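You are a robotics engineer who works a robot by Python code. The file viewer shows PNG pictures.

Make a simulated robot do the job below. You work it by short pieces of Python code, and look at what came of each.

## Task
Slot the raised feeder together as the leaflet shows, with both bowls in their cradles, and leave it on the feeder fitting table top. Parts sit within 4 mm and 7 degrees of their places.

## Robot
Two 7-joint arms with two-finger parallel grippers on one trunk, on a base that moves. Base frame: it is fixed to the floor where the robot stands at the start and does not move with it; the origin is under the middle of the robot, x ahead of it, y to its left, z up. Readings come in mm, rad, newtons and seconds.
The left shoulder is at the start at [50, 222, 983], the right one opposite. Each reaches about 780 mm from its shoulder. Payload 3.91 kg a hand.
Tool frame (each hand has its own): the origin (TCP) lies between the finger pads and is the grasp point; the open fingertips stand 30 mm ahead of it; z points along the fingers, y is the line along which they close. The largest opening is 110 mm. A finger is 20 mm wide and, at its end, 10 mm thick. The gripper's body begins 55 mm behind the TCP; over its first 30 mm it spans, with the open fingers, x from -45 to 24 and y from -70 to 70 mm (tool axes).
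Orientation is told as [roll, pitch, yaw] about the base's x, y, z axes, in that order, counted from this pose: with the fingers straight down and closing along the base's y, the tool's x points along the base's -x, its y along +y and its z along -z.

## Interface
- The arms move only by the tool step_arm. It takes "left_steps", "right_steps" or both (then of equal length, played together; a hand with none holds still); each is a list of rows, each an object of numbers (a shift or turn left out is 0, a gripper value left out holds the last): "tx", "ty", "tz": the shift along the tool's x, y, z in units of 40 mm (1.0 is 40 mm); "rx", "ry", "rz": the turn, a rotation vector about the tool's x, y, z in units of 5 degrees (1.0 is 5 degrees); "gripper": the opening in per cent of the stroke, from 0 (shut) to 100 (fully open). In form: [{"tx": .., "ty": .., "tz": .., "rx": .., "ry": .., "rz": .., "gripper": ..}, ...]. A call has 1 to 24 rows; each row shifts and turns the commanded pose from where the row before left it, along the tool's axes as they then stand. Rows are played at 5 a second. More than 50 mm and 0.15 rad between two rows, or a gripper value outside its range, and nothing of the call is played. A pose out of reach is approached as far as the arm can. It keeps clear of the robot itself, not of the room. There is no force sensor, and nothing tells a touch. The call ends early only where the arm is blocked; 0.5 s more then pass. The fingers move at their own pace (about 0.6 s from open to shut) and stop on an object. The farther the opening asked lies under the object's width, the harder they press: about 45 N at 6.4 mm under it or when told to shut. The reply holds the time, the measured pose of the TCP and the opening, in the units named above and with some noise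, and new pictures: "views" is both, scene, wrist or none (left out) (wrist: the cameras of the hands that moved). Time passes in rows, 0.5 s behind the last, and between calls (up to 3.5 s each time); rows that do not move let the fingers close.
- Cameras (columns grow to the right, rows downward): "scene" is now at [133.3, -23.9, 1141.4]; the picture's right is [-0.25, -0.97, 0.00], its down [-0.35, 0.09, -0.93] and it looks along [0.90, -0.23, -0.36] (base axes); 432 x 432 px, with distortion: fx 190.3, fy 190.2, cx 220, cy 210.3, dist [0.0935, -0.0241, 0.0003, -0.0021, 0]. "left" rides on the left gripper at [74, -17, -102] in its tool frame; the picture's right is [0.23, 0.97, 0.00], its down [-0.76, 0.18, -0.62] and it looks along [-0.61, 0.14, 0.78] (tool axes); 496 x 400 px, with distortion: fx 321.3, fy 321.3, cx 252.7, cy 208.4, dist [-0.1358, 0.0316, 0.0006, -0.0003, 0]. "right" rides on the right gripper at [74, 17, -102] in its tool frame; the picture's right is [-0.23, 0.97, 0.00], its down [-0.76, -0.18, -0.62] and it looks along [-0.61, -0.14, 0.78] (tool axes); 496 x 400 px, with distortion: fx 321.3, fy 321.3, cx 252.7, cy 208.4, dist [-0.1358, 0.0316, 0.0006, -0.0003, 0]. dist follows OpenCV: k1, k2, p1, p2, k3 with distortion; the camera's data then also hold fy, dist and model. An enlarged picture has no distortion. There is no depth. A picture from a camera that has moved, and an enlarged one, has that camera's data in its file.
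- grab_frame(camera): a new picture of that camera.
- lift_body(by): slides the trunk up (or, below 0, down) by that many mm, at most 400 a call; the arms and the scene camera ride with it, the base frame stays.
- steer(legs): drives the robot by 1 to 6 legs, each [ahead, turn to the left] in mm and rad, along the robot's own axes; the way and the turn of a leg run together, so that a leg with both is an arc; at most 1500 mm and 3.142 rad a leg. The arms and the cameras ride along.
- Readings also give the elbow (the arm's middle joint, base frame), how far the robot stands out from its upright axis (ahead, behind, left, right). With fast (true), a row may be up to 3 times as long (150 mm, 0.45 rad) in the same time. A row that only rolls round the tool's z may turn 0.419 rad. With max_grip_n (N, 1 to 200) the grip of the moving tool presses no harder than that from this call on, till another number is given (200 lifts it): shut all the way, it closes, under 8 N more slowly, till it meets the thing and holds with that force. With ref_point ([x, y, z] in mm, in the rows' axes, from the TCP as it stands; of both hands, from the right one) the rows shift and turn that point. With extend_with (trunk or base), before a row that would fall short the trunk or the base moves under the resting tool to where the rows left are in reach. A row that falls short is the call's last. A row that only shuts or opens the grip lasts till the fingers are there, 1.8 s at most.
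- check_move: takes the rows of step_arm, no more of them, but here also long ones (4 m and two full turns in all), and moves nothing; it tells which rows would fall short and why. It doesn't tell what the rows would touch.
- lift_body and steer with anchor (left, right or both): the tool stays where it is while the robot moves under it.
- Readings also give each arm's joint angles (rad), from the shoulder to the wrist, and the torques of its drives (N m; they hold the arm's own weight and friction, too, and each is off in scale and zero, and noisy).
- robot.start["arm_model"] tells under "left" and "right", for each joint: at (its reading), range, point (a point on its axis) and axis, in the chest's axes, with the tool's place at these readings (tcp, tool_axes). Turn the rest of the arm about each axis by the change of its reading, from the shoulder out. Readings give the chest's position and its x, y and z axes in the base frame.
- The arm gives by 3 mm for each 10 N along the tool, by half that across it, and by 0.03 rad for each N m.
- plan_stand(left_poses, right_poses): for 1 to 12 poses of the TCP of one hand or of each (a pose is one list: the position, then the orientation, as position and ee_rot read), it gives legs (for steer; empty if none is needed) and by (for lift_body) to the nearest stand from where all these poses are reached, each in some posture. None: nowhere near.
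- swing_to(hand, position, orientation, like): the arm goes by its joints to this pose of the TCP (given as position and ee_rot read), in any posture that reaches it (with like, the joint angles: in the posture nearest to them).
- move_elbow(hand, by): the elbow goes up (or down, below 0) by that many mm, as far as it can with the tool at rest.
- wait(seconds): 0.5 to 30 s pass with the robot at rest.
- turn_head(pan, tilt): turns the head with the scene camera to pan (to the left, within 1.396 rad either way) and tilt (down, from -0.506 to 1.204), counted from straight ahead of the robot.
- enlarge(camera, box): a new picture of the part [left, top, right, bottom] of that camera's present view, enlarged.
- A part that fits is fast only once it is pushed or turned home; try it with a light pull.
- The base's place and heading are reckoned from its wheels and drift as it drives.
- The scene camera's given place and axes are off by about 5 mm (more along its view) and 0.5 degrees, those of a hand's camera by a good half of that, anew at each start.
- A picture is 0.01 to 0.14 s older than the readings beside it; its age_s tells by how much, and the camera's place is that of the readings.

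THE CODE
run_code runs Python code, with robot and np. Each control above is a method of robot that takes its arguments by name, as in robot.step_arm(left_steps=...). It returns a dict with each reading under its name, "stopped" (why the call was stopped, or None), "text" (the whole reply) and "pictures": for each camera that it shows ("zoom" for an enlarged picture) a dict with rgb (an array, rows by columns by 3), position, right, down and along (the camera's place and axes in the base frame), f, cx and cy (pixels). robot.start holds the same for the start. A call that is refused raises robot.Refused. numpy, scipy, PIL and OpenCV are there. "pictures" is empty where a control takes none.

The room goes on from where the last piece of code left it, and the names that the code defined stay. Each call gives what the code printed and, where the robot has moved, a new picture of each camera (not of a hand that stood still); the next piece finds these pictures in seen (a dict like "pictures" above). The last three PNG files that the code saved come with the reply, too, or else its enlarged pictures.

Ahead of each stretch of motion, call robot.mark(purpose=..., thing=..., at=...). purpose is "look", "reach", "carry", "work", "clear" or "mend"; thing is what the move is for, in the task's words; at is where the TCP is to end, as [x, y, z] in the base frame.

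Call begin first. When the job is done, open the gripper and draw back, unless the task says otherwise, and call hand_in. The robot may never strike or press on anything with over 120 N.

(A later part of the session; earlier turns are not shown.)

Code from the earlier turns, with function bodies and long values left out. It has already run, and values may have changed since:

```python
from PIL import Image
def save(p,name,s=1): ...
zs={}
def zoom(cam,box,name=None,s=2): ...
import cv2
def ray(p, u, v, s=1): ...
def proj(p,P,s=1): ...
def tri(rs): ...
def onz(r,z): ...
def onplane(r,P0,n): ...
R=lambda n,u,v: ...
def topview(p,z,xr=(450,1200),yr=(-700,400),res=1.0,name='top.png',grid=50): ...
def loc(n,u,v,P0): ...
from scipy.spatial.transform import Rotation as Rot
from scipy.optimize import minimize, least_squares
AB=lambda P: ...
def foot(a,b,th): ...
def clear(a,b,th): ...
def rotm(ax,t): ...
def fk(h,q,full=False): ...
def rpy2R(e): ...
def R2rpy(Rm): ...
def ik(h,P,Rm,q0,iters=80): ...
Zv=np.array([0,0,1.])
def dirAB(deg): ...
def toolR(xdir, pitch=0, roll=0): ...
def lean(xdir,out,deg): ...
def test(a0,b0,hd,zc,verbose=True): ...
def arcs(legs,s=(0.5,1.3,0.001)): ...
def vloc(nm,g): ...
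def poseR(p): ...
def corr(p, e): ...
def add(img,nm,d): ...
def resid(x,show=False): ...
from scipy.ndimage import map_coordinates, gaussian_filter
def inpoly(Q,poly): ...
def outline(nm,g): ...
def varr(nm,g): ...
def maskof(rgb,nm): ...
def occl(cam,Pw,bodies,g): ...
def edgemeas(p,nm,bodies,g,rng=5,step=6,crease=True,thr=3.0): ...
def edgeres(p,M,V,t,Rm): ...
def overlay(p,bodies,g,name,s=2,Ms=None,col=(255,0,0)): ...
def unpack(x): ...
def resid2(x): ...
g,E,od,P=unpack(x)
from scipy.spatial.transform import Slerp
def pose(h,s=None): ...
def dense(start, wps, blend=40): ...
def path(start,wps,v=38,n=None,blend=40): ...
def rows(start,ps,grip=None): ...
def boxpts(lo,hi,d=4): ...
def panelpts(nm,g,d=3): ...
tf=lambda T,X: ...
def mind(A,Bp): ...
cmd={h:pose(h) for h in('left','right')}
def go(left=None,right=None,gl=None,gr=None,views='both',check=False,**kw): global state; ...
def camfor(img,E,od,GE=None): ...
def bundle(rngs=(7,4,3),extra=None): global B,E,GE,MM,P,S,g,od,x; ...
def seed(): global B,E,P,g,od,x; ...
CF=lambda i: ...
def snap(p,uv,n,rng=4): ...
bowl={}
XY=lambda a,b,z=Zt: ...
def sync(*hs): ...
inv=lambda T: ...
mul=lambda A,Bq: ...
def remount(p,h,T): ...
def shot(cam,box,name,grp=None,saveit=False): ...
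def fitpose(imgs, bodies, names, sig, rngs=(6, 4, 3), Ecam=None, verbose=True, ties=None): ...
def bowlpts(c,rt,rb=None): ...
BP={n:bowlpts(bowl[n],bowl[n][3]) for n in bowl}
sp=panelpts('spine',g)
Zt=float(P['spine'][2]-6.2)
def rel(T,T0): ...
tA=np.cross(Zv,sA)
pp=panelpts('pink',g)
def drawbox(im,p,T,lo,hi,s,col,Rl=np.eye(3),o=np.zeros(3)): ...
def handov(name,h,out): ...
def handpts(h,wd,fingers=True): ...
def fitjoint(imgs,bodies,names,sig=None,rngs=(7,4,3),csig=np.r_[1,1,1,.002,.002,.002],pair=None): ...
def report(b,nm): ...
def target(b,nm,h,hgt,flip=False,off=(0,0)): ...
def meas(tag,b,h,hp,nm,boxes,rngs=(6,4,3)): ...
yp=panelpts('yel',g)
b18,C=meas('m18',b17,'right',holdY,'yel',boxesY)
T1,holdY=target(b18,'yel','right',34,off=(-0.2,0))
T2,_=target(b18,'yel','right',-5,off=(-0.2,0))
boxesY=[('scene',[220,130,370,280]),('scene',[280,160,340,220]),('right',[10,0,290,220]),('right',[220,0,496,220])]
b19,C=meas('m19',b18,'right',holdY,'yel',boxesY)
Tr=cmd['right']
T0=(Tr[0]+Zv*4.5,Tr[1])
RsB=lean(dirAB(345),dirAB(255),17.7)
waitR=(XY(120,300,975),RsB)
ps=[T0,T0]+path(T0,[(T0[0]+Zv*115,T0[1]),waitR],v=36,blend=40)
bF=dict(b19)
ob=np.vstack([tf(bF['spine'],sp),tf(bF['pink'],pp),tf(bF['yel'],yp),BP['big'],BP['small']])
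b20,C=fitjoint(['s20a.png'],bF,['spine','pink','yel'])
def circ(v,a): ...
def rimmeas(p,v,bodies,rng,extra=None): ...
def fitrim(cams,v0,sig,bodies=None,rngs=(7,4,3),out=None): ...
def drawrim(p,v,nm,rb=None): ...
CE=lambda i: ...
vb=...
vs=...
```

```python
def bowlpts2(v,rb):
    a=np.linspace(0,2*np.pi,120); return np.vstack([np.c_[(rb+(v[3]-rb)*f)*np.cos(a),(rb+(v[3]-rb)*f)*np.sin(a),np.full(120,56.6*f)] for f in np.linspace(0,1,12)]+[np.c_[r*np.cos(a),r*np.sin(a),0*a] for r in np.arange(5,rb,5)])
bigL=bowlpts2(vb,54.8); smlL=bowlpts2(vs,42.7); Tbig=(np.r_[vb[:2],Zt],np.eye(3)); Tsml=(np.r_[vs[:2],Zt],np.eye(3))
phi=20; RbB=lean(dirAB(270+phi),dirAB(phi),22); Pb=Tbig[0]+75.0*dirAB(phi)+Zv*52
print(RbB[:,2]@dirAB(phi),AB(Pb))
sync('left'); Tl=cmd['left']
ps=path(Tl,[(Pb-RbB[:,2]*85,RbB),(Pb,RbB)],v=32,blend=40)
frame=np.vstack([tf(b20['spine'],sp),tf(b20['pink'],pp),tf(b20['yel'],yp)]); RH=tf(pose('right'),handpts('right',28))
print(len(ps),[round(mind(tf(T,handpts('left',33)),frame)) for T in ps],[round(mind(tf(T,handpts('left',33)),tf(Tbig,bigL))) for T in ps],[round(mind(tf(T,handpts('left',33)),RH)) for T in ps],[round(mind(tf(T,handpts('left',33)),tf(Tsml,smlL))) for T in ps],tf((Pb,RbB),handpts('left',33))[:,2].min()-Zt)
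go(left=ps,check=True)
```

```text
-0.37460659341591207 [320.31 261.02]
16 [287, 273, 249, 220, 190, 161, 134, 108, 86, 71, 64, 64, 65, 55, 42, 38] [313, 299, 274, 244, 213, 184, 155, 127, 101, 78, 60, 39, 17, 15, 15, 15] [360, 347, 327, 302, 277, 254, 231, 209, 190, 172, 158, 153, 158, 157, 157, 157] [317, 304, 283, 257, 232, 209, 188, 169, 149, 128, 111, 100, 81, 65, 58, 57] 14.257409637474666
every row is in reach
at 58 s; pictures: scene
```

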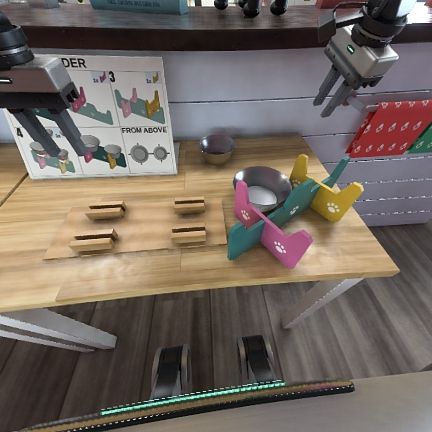

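```python
robot.mark(purpose='reach',thing='big bowl',at=[float(v) for v in Pb])
r=go(left=ps+[ps[-1]])
shot('left',[0,0,330,265],'l21a.png'); shot('scene',[215,145,305,235],'s21a.png',saveit=True)
v21=fitrim([CE('l21a.png')],vb,np.r_[3,3,3,.2,1e-4,1e-4],bodies=b20,out=['o1.png'])
def wallpos(h,v,rb):
    T=pose(h); d=T[0]-v[:3]; rad=np.hypot(*d[:2]); sl=(v[3]-1.1-(rb-.7))/56.6
    print('TCP radius',rad,'below rim',-d[2],'wall radius there',v[3]-1.1+d[2]*sl,'tangential',d@T[1][:,0])
wallpos('left',v21,54.8); wallpos('left',vb,54.8)
```

```text
left [ 808.6 -303.4  795.2] err [-1.64 -1.67  2.69] rot err deg [-0.31 -0.1  -0.11] w 33.4 q [1.433, -0.094, -1.557, 0.75, 1.808, -1.316, 0.419] tq [14.84, 0.07, 4.44, 0.43, 0.36, 0.3, 0.03]
t 61.9 stopped None chest [299.5, -160.5, 1036.5]
rim [ 776.68 -368.83  797.95   78.27] tilt deg [0. 0.] n [54] med 0.4
TCP radius 72.80028504763094 below rim 2.7523032577981894 wall radius there 76.04344475571762 tangential 0.6759116989350434
TCP radius 72.77567413452071 below rim 1.8792155225131637 wall radius there 76.39382702774732 tangential 0.8671403999665215
at 62 s; pictures: scene, left, s21a.png, o1.png
```

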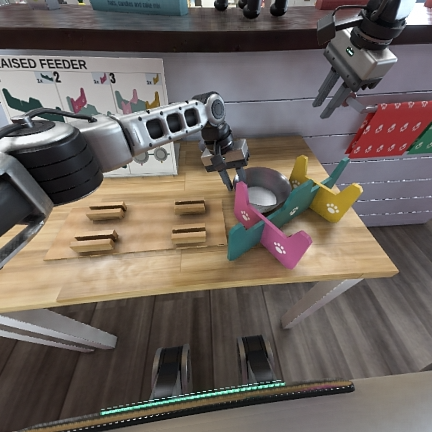

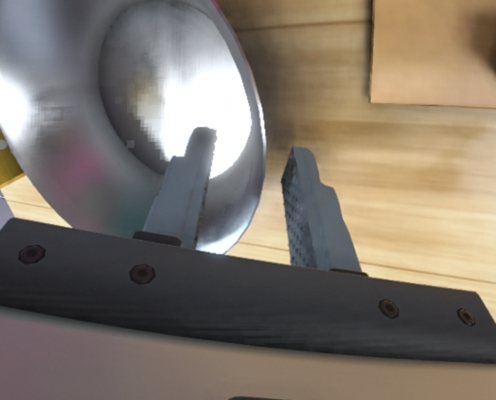

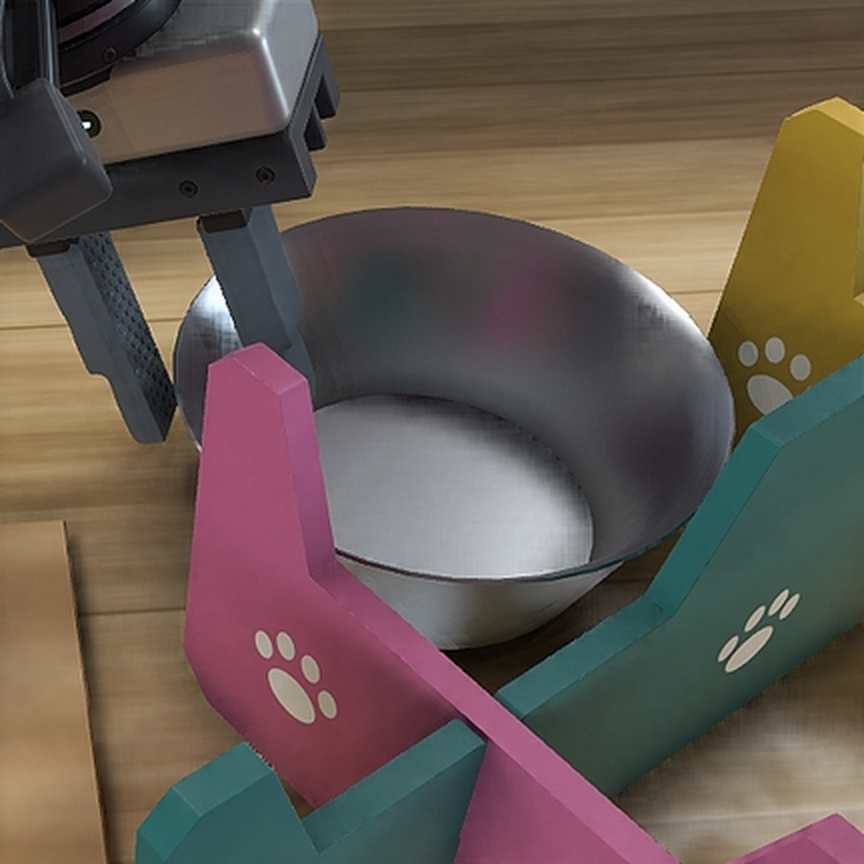

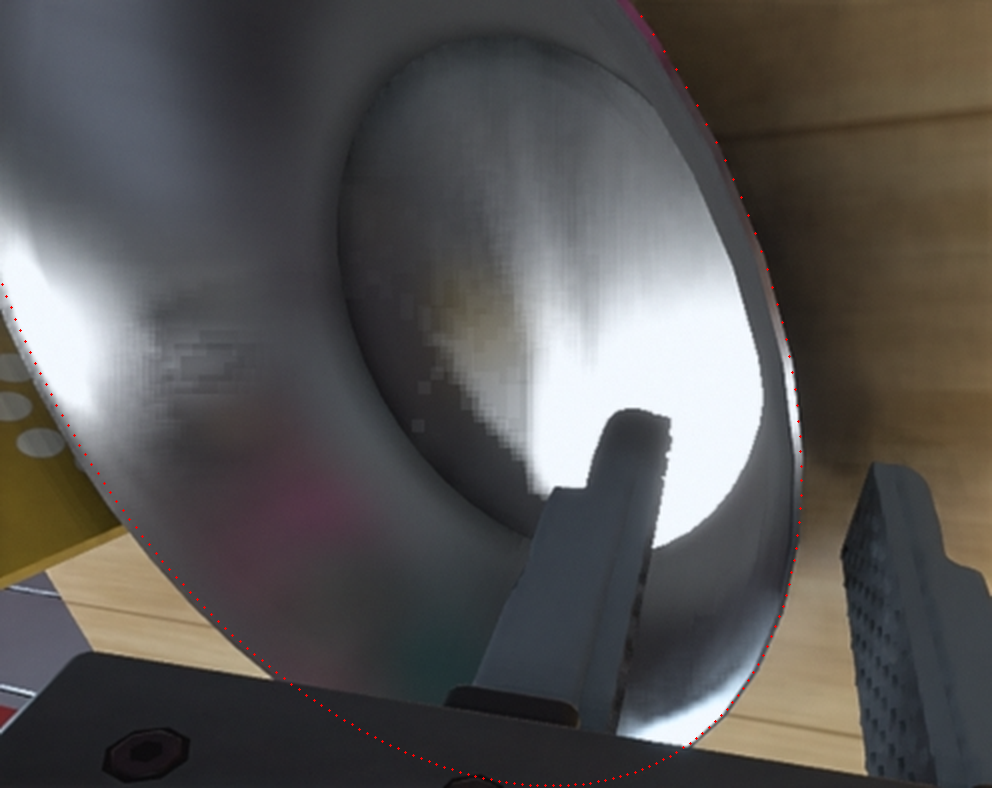

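```python
sync('left'); T=(cmd['left'][0]+dirAB(phi)*1.6-Zv*2.2,cmd['left'][1])
r=go(left=[T,T,T],gl={0:14,2:0},views='wrist')
shot('left',[0,0,330,265],'l22a.png'); shot('scene',[215,145,305,235],'s22a.png')
v22=fitrim([CE('l22a.png'),CE('s22a.png')],v21,np.r_[3,3,3,.1,.03,.03],bodies=b20,out=['o1.png','o2.png']); wallpos('left',v22,54.8)
```

```text
left [ 809.9 -302.1  793.9] err [ 0.59 -0.13  0.9 ] rot err deg [-0.67 -0.18 -0.23] w 5.7 q [1.429, -0.086, -1.55, 0.754, 1.812, -1.311, 0.407] tq [13.35, 0.88, 3.53, -0.16, -0.23, 0.01, 0.21]
t 62.9 stopped None chest [299.2, -160.4, 1036.5]
rim [ 778.3  -367.44  798.93   78.14] tilt deg [0.33 0.55] n [65, 145] med 0.41
TCP radius 72.58119022492573 below rim 5.031437044084669 wall radius there 74.99816017962472 tangential 1.2599038679752776
at 63 s; pictures: scene, left, o1.png, o2.png
```

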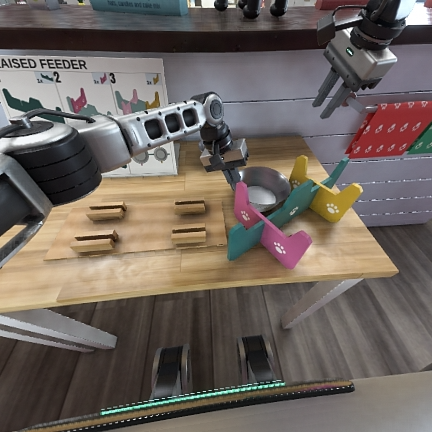

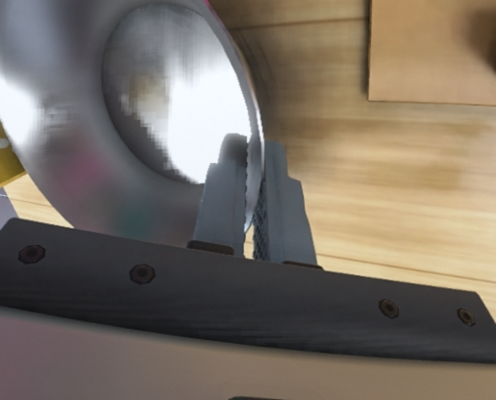

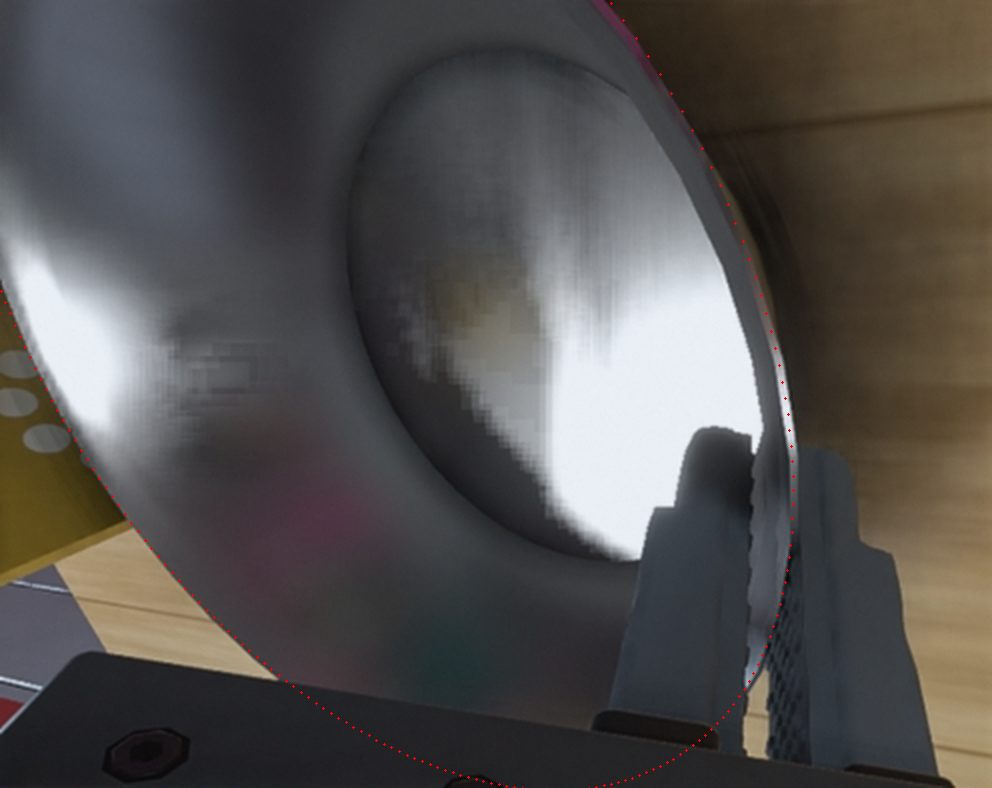

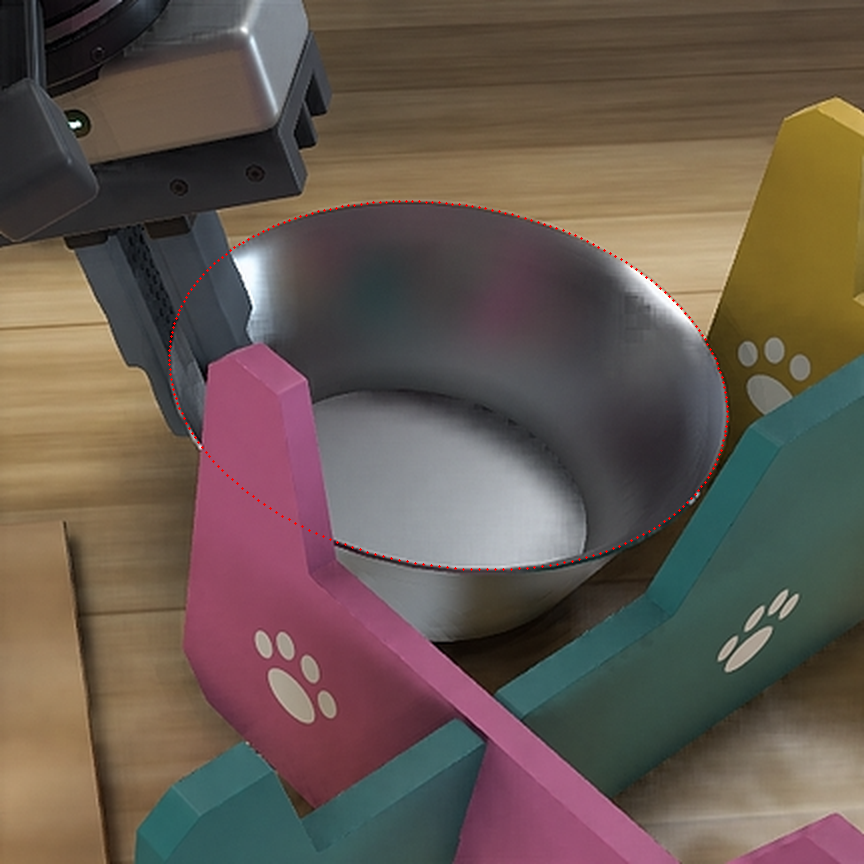

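```python
def bowlT(v):
    Rm=Rot.from_rotvec([v[4],v[5],0]).as_matrix(); return (v[:3]-Rm[:,2]*56.6,Rm)
def bowlV(T,r):
    z=T[1][:,2]; w=np.cross(Zv,z); return np.r_[T[0]+z*56.6,r,w[0],w[1]]
sync('left'); Tl=cmd['left']; holdB=mul(inv(Tl),bowlT(v22))
cP=tf(b20['spine'],np.array([[0,0,80.]]))[0]; cP[2]=Zt+80; cY=tf(b20['spine'],np.array([[g['D'],0,80.]]))[0]; cY[2]=Zt+80
Rfin=rotm(Zv,np.radians(phi-13)); Tfin=mul((cP,Rfin),inv(holdB))
ps=path(Tl,[(Tl[0]+Zv*152+tA*8,Tl[1]),(Tfin[0]+Zv*72,Tfin[1]),(Tfin[0]+Zv*20,Tfin[1])],v=26,blend=30)
print(len(ps),[round(mind(tf(mul(T,holdB),bigL),frame)) for T in ps],[round(mind(tf(T,handpts('left',6)),frame)) for T in ps+[Tfin]],[round(mind(tf(mul(T,holdB),bigL),RH)) for T in ps],mind(tf(Tfin,handpts('left',33)),frame))
chk=robot.check_move(left_steps=rows(Tl,ps+[Tfin]))['text']; print(chk)
assert 'every row is in reach' in chk and min(mind(tf(mul(T,holdB),bigL),frame) for T in ps)>7
robot.mark(purpose='carry',thing='big bowl',at=[float(v) for v in Tfin[0]])
r=go(left=ps+[ps[-1]])
shot('left',[0,0,330,265],'l23a.png'); shot('scene',[215,150,345,280],'s23a.png')
v23=fitrim([CE('l23a.png'),CE('s23a.png')],bowlV(mul(pose('left'),holdB),78.2),np.r_[3,3,3,.1,.04,.04],rngs=(10,5,3),out=['o1.png','o2.png']); print(bowlT(v23)[0]-cP)
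```

```text
18 [12, 12, 12, 13, 18, 28, 37, 38, 34, 29, 28, 27, 27, 23, 19, 13, 9, 8] [41, 49, 60, 67, 67, 71, 79, 82, 72, 57, 49, 47, 51, 52, 47, 41, 39, 38, 33] [149, 139, 124, 103, 84, 68, 59, 62, 70, 82, 92, 102, 114, 128, 141, 152, 158, 161] 33.61511381439556
every row is in reach
left [ 667.  -259.8  890.6] err [ 0.37 -0.99 -1.4 ] rot err deg [0.78 0.34 0.06] w 5.3 q [1.646, 0.291, -1.546, 1.751, 1.78, -1.237, 1.187] tq [12.02, 0.8, 6.56, -1.07, 0.14, 0.68, -0.04]
t 66.9 stopped None chest [298.6, -160.3, 1034.6]
rim [ 646.1  -329.83  891.64   78.44] tilt deg [ 2.96 -0.52] n [59, 146] med 0.46
[ 3.44  0.59 14.6 ]
at 67 s; pictures: scene, left, o1.png, o2.png
```

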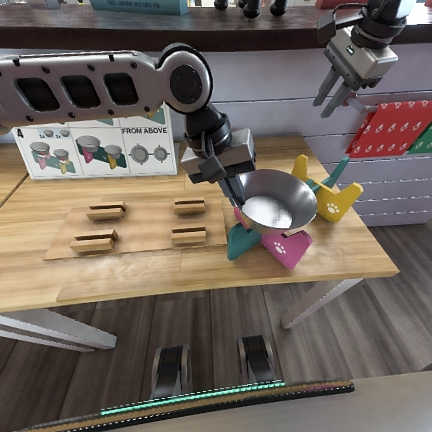

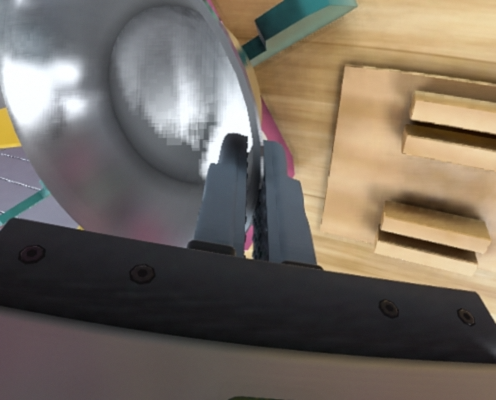

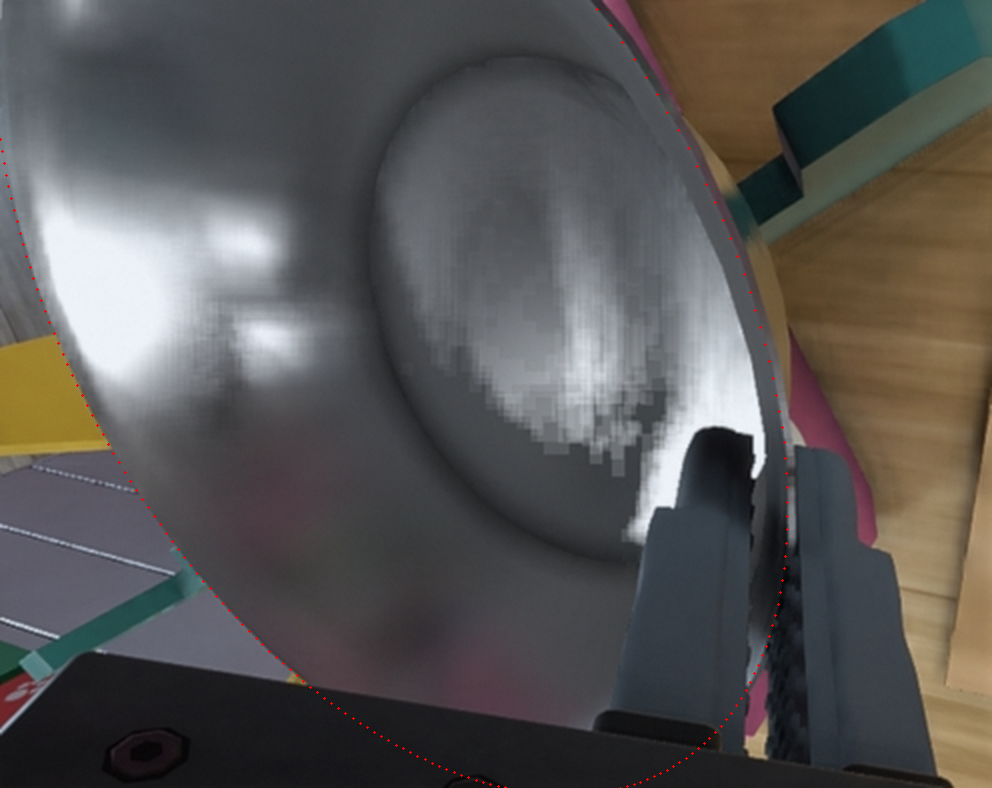

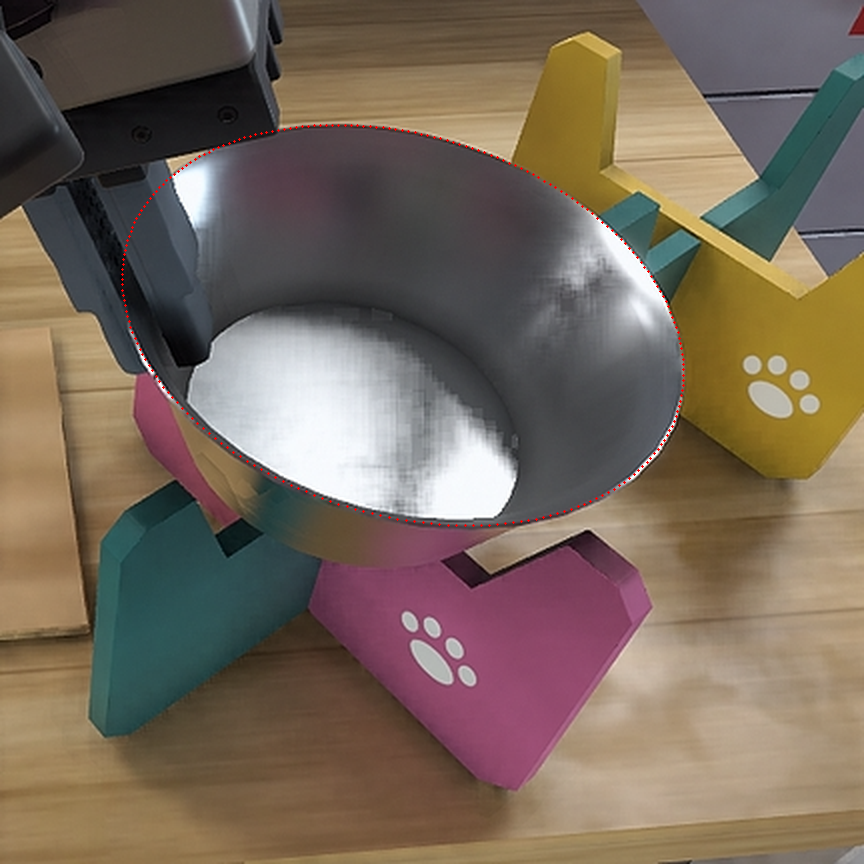

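```python
shot('left',[150,0,400,200],'l23b.png')
bb,C=fitjoint(['s23a.png','l23a.png','l23b.png'],b20,['spine','pink','yel'],sig=np.r_[.5,.5,.5,.002,.002,.002],rngs=(5,3))
v23=fitrim([C['l23a.png'],C['s23a.png']],v23,np.r_[3,3,3,.1,.04,.04],rngs=(4,3))
cP=tf(bb['spine'],np.array([[0,0,80.]]))[0]; print(bowlT(v23)[0]-cP)
sync('left'); Tl=cmd['left']; holdB=mul(inv(Tl),bowlT(v23)); Tfin=mul((cP+Zv*0.0,np.eye(3)),inv(holdB)); print(Tfin[0]-Tl[0])
ps=path(Tl,[(Tfin[0]+Zv*10,Tfin[1]),Tfin],n=6,blend=3)
print([round(mind(tf(mul(T,holdB),bigL),frame),1) for T in ps])
r=go(left=ps+[ps[-1]],views='wrist')
shot('left',[0,0,330,265],'l24a.png'); shot('scene',[215,150,345,280],'s24a.png')
bb,C=fitjoint(['s24a.png','l24a.png'],b20,['spine','pink','yel'],sig=np.r_[1,1,.5,.002,.002,.005],rngs=(5,3))
v24=fitrim([C['l24a.png'],C['s24a.png']],bowlV(mul(pose('left'),holdB),78.3),np.r_[3,3,3,.1,.04,.04],rngs=(8,4,3),out=['o1.png','o2.png']); print(bowlT(v24)[0]-tf(bb['spine'],np.array([[0,0,80.]]))[0],bb['spine'][0])
```

```text
n {('s23a.png', 'spine'): 147, ('s23a.png', 'pink'): 101, ('s23a.png', 'yel'): 61, ('l23a.png', 'spine'): 60, ('l23a.png', 'pink'): 28, ('l23a.png', 'yel'): 18, ('l23b.png', 'spine'): 30, ('l23b.png', 'pink'): 36} med 0.14
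 cam left [ 0.06  0.57 -0.18] [ 0.03  0.07 -0.06]
 cam scene [-0.42  0.11  0.01] [0.02 0.04 0.02]
rim [ 646.09 -330.07  891.29   78.51] tilt deg [ 2.89 -0.83] n [70, 143] med 0.33
[ 3.9   0.26 15.1 ]
[ -3.11   2.46 -18.86]
[3.5, 3.9, 4.3, 3.4, 1.3, 0.1]
left [ 664.9 -256.6  874.3] err [1.01 0.74 2.56] rot err deg [-0.07 -0.26 -0.22] w 5.3 q [1.62, 0.332, -1.578, 1.792, 1.763, -1.152, 1.175] tq [11.56, 1.06, 6.36, -0.58, 0.14, 0.65, 0.04]
t 68.4 stopped None chest [298.1, -159.4, 1031.2]
n {('s24a.png', 'spine'): 144, ('s24a.png', 'pink'): 79, ('s24a.png', 'yel'): 64, ('l24a.png', 'spine'): 74, ('l24a.png', 'pink'): 11, ('l24a.png', 'yel'): 19} med 0.16
 cam left [-0.2  -0.98  0.91] [-0.06  0.15 -0.09]
 cam scene [-0.94 -0.53 -0.37] [-0.03  0.08  0.06]
rim [ 642.96 -327.4   877.09   78.48] tilt deg [-0.17 -0.58] n [63, 150] med 0.28
[ 0.38 -0.22  0.59] [ 643.19 -327.49  739.91]
at 68 s; pictures: scene, left, o1.png, o2.png
```

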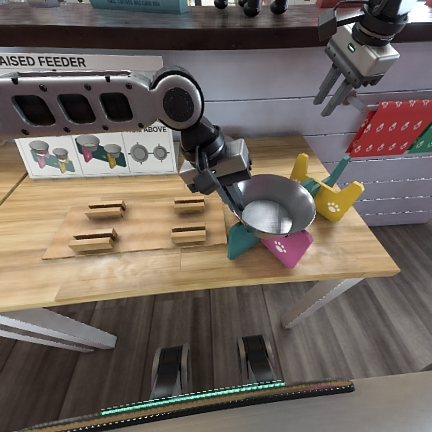

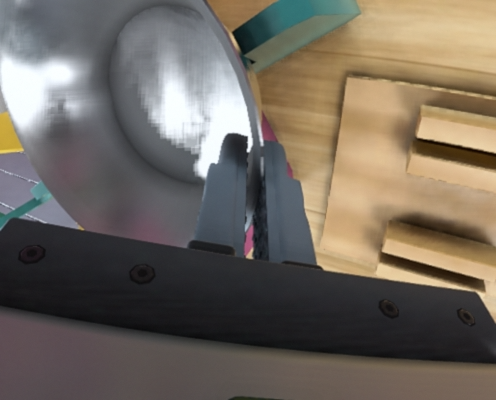

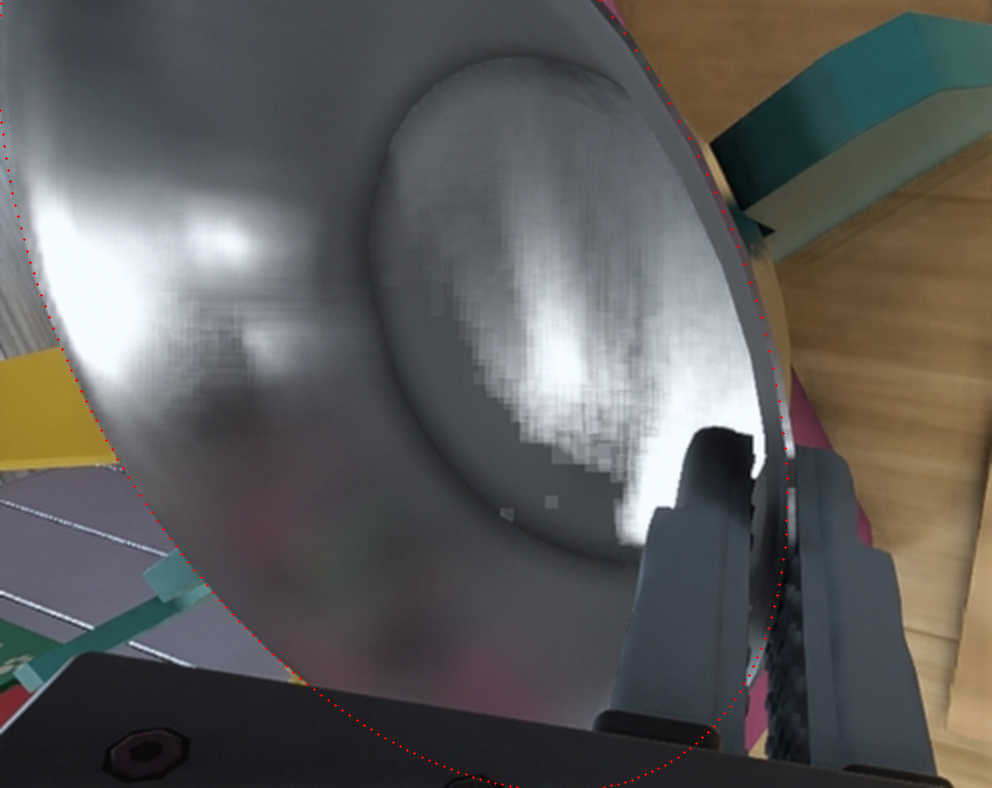

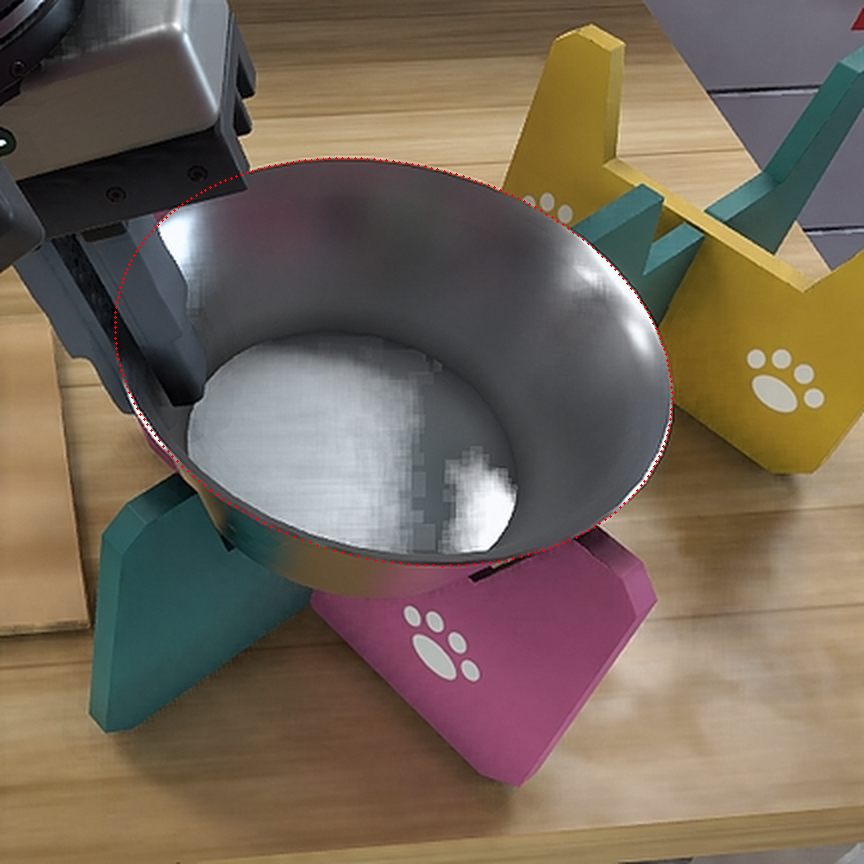

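```python
Tl=cmd['left']; T0=(Tl[0]-Zv*0.8,Tl[1]); restL=(XY(640,110,985),toolR(dirAB(275)))
ps=[T0,T0,T0]+path(T0,[(T0[0]-T0[1][:,2]*85,T0[1]),restL],v=36,blend=30)
Tbig=bowlT(v24); ob=np.vstack([frame,tf(Tbig,bigL)])
print(len(ps),[round(mind(tf(T,handpts('left',33)),ob)) for T in ps])
robot.mark(purpose='clear',thing='big bowl',at=[float(v) for v in restL[0]])
r=go(left=ps,gl={1:30},views='scene')
shot('scene',[215,140,375,285],'s25a.png')
b25,C=fitjoint(['s25a.png'],b20,['spine','pink','yel'],sig=np.r_[1,1,.5,.002,.002,.005],rngs=(5,3))
v25=fitrim([C['s25a.png']],v24,np.r_[3,3,3,.05,.04,.04],rngs=(6,4,3),out=['o2.png']); print(bowlT(v25)[0]-tf(b25['spine'],np.array([[0,0,80.]]))[0],b25['spine'][0])
# plan the small bowl
Tbig=bowlT(v25); ob=np.vstack([frame,tf(Tbig,bigL)])
for ph in(255,):
    RsB=lean(dirAB(ph+90),dirAB(ph),17); Ps=Tsml[0]+57.5*dirAB(ph)+Zv*51.5
    sync('right'); psS=path(cmd['right'],[(Ps-RsB[:,2]*90,RsB),(Ps,RsB)],v=30,blend=40); LH=tf(pose('left'),handpts('left',33))
    print(RsB[:,2]@dirAB(ph),AB(Ps),len(psS),[round(mind(tf(T,handpts('right',33)),ob)) for T in psS],[round(mind(tf(T,handpts('right',33)),tf(Tsml,smlL))) for T in psS],[round(mind(tf(T,handpts('right',33)),LH)) for T in psS])
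    go(right=psS,check=True)
    print('camera',AB(tf((Ps,RsB),np.array([[88,17,-110.]]))[0]),tf((Ps,RsB),np.array([[88,17,-110.]]))[0])
print('leaflet corner',AB(onz(ray(CF('s2b.png'),422,158,2),Zt)))
```

```text
15 [13, 13, 13, 13, 14, 30, 54, 74, 103, 135, 169, 205, 240, 263, 270]
left [695.7  33.1 984.9] err [-0.21  0.26 -0.1 ] rot err deg [ 0.25 -0.22  0.36] w 33.6 q [1.913, 0.981, -1.489, 1.974, 1.895, -1.829, 0.942] tq [9.64, -1.79, 5.06, -2.16, -0.05, -0.03, -0.06]
t 72.0 stopped None chest [299.9, -160.1, 1034.5]
n {('s25a.png', 'spine'): 129, ('s25a.png', 'pink'): 62, ('s25a.png', 'yel'): 76} med 0.09
 cam scene [-0.16 -0.15 -0.22] [-0.02 -0.    0.  ]
rim [ 643.15 -327.53  878.06   78.48] tilt deg [0.79 0.67] n [173] med 0.51
[-0.65  0.75  1.79] [ 643.18 -327.59  739.67]
-0.29237170472273677 [341.72 386.43] 14 [77, 70, 65, 66, 74, 90, 93, 103, 111, 110, 111, 111, 111, 112] [237, 222, 197, 170, 145, 120, 98, 80, 62, 42, 18, 14, 14, 14] [368, 356, 336, 314, 293, 274, 256, 240, 231, 231, 241, 255, 262, 263]
every row is in reach
camera [422.61 348.29] [ 908.4  -209.83  902.18]
leaflet corner [494.45 365.01]
at 72 s; pictures: scene, left, o2.png
```

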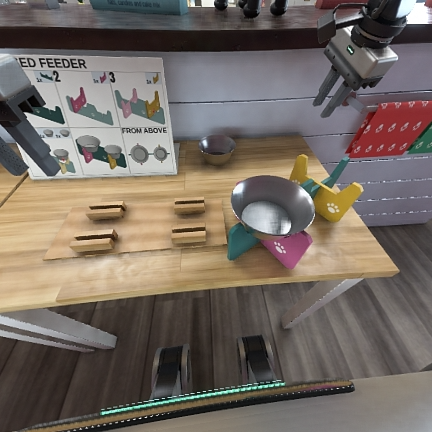

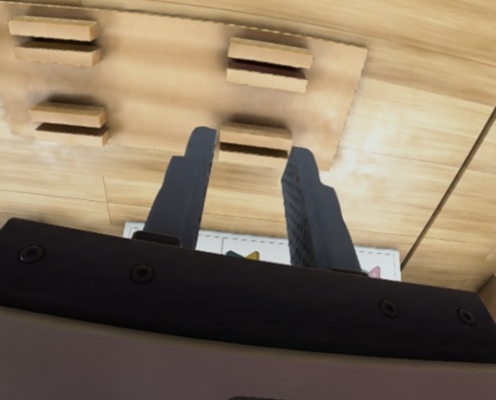

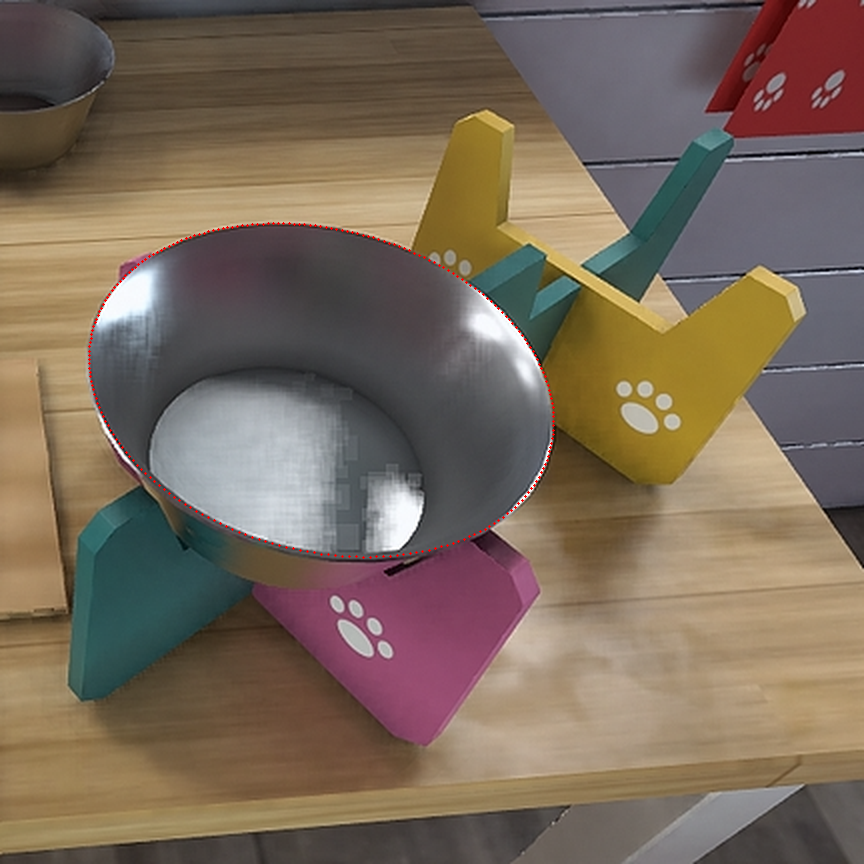

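```python
robot.mark(purpose='reach',thing='small bowl',at=[float(v) for v in Ps])
r=go(right=psS+[psS[-1]],gr=32); print(r['right_elbow'])
shot('right',[160,0,496,270],'r26a.png'); shot('scene',[185,115,250,180],'s26a.png')
v26=fitrim([CE('r26a.png')],vs,np.r_[3,3,1.5,.3,1e-4,1e-4],rngs=(14,6,3),out=['o1.png']); drawrim(CE('s26a.png'),v26,'o2.png'); wallpos('right',v26,42.7)
```

```text
right [ 938.2 -296.   791.8] err [ 0.95 -1.53 -0.21] rot err deg [-0.11 -0.03 -0.34] w 35.1 q [1.576, 0.091, -1.895, 0.707, -1.433, 1.091, -1.182] tq [15.73, -0.29, 4.33, -0.41, -0.2, -0.4, 0.03]
t 75.1 stopped None chest [299.7, -159.6, 1031.4]
[625.9, -421.2, 1025.7]
rim [ 993.56 -284.44  797.78   62.2 ] tilt deg [-0.  0.] n [78] med 0.28
TCP radius 56.55434805709293 below rim 5.979500753148841 wall radius there 59.07959621298891 tangential -3.4941102907011974
at 75 s; pictures: scene, right, o1.png, o2.png
```

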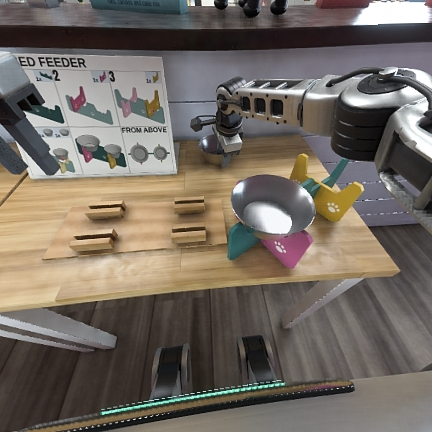

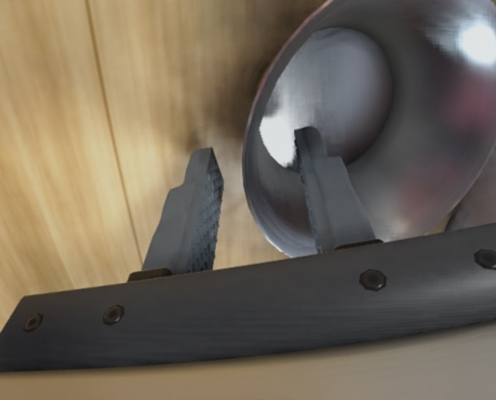

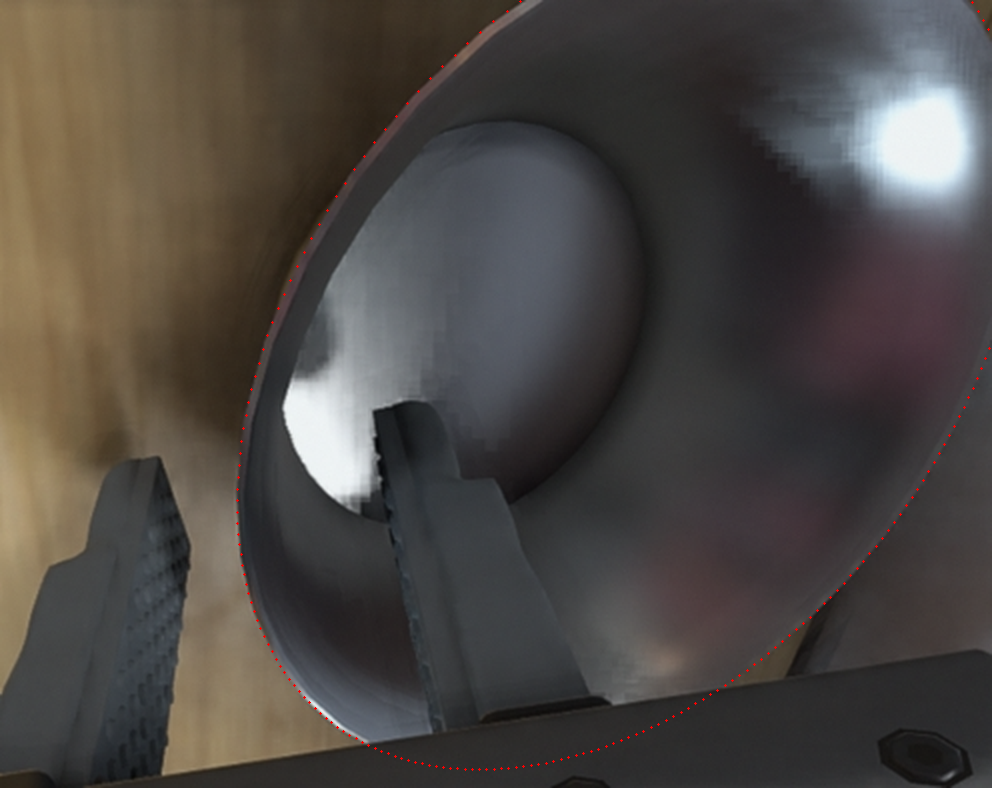

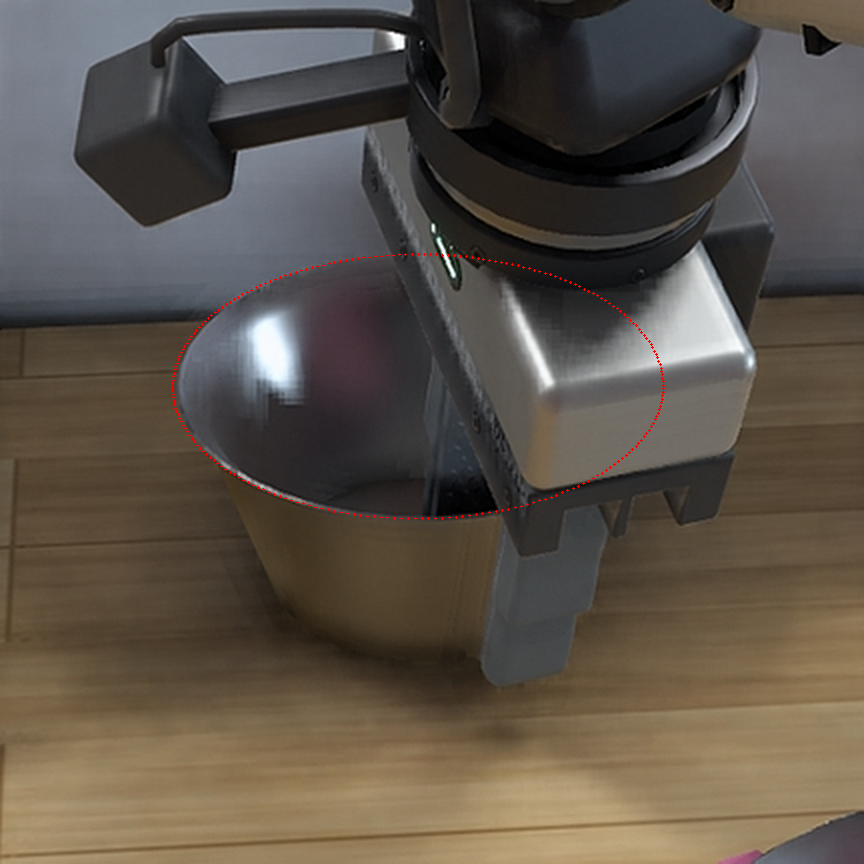

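```python
sync('right'); T=(cmd['right'][0]+cmd['right'][1][:,0]*2.5,cmd['right'][1])
r=go(right=[T,T,T],gr={0:14,2:0},views='wrist')
shot('right',[160,0,496,270],'r27a.png'); shot('scene',[185,115,250,180],'s27a.png')
v27=fitrim([CE('r27a.png'),CE('s27a.png')],v26,np.r_[3,3,3,.1,.03,.03],rngs=(8,4,3),out=['o1.png','o2.png']); wallpos('right',v27,42.7)
sync('right'); Tr=cmd['right']; holdS=mul(inv(Tr),bowlT(v27))
cY=tf(b25['spine'],np.array([[g['D'],0,80.]]))[0]; Rfin=rotm(Zv,np.radians(255-283)); Tfin=mul((cY,Rfin),inv(holdS))
ps=path(Tr,[(Tr[0]+Zv*70,Tr[1]),(Tr[0]+Zv*160+(Tfin[0]-Tr[0])*[.35,.35,0],(Slerp([0,1],Rot.from_matrix([Tr[1],Tfin[1]]))(.35)).as_matrix()),(Tfin[0]+Zv*80,Tfin[1]),(Tfin[0]+Zv*26,Tfin[1])],v=30,blend=30)
print(len(ps),[round(mind(tf(mul(T,holdS),smlL),ob)) for T in ps],[round(mind(tf(T,handpts('right',6)),ob)) for T in ps+[Tfin]],mind(tf(Tfin,handpts('right',33)),ob))
print(robot.check_move(right_steps=rows(Tr,ps+[Tfin]))['text'])
```

```text
right [ 936.8 -293.7  794.5] err [-1.04 -0.17  2.7 ] rot err deg [ 0.03 -0.58  0.06] w 7.0 q [1.581, 0.094, -1.897, 0.724, -1.442, 1.08, -1.166] tq [13.89, 0.31, 3.55, -0.32, -0.1, 0.07, 0.04]
t 76.2 stopped None chest [299.4, -159.6, 1031.4]
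rim [ 991.77 -284.86  799.66   62.23] tilt deg [0.26 1.44] n [79, 110] med 0.33
TCP radius 55.673865991018396 below rim 5.15549586050588 wall radius there 59.38354919491232 tangential -0.7989631265777728
21 [197, 197, 197, 195, 188, 171, 154, 137, 120, 99, 75, 53, 38, 37, 36, 35, 28, 19, 13, 10, 9] [112, 114, 119, 125, 124, 118, 113, 111, 113, 110, 93, 79, 72, 64, 56, 54, 51, 41, 31, 27, 26, 21] 23.912804536186016
every row is in reach
at 76 s; pictures: scene, right, o1.png, o2.png
```

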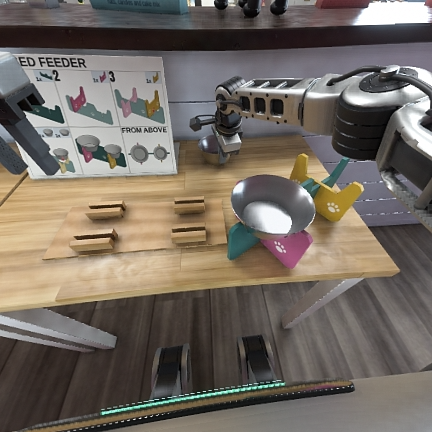

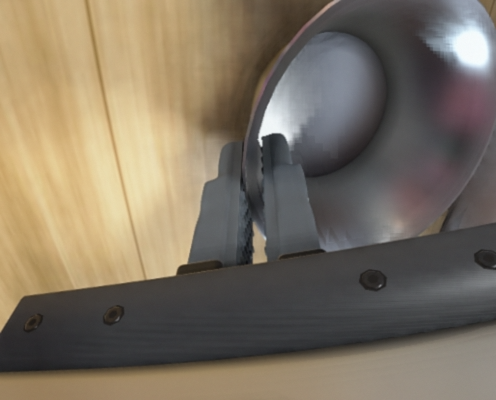

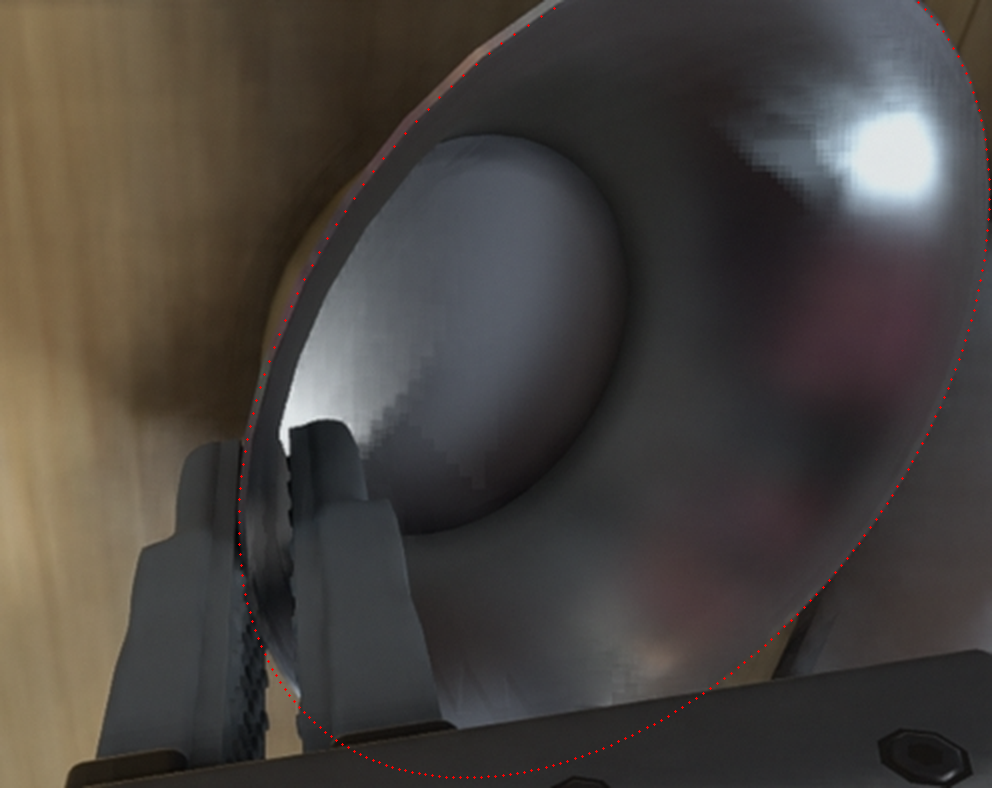

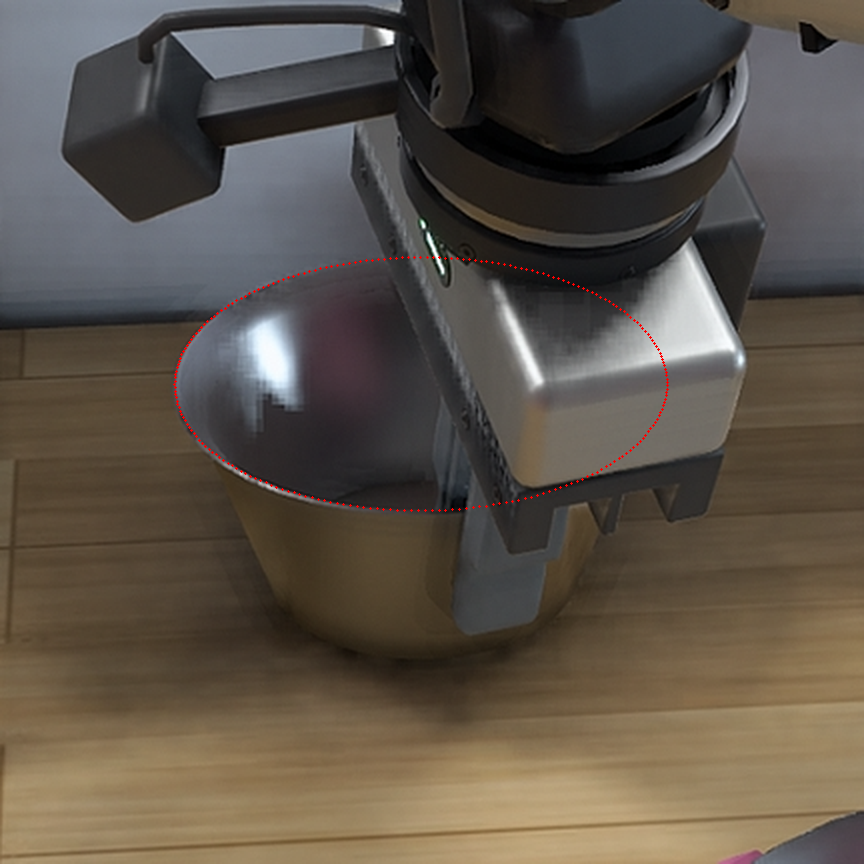

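```python
ps=path(Tr,[(Tr[0]+Zv*70,Tr[1]),(Tr[0]+Zv*160+(Tfin[0]-Tr[0])*[.35,.35,0],(Slerp([0,1],Rot.from_matrix([Tr[1],Tfin[1]]))(.35)).as_matrix()),(Tfin[0]+Zv*82,Tfin[1]),(Tfin[0]+Zv*31,Tfin[1])],v=30,blend=30)
robot.mark(purpose='carry',thing='small bowl',at=[float(v) for v in Tfin[0]])
r=go(right=ps+[ps[-1]])
shot('right',[160,0,496,270],'r28a.png'); shot('scene',[275,120,385,230],'s28a.png')
v28=fitrim([CE('r28a.png'),CE('s28a.png')],bowlV(mul(pose('right'),holdS),62.3),np.r_[3,3,3,.1,.05,.05],rngs=(16,8,4,3),out=['o1.png','o2.png']); print(bowlT(v28)[0]-cY)
```

```text
right [ 674.3 -479.8  901.1] err [2.64 1.92 0.07] rot err deg [0.   0.68 0.27] w 6.3 q [2.197, 1.169, -2.101, 2.194, -1.656, 1.386, -0.333] tq [7.33, -3.72, 6.36, -0.54, -0.49, -0.27, 0.01]
t 80.7 stopped None chest [299.4, -159.9, 1033.8]
rim [ 728.1  -497.05  906.29   62.27] tilt deg [-0.04  1.4 ] n [50, 62] med 0.6
[ 2.49  2.54 29.79]
at 81 s; pictures: scene, right, o1.png, o2.png
```

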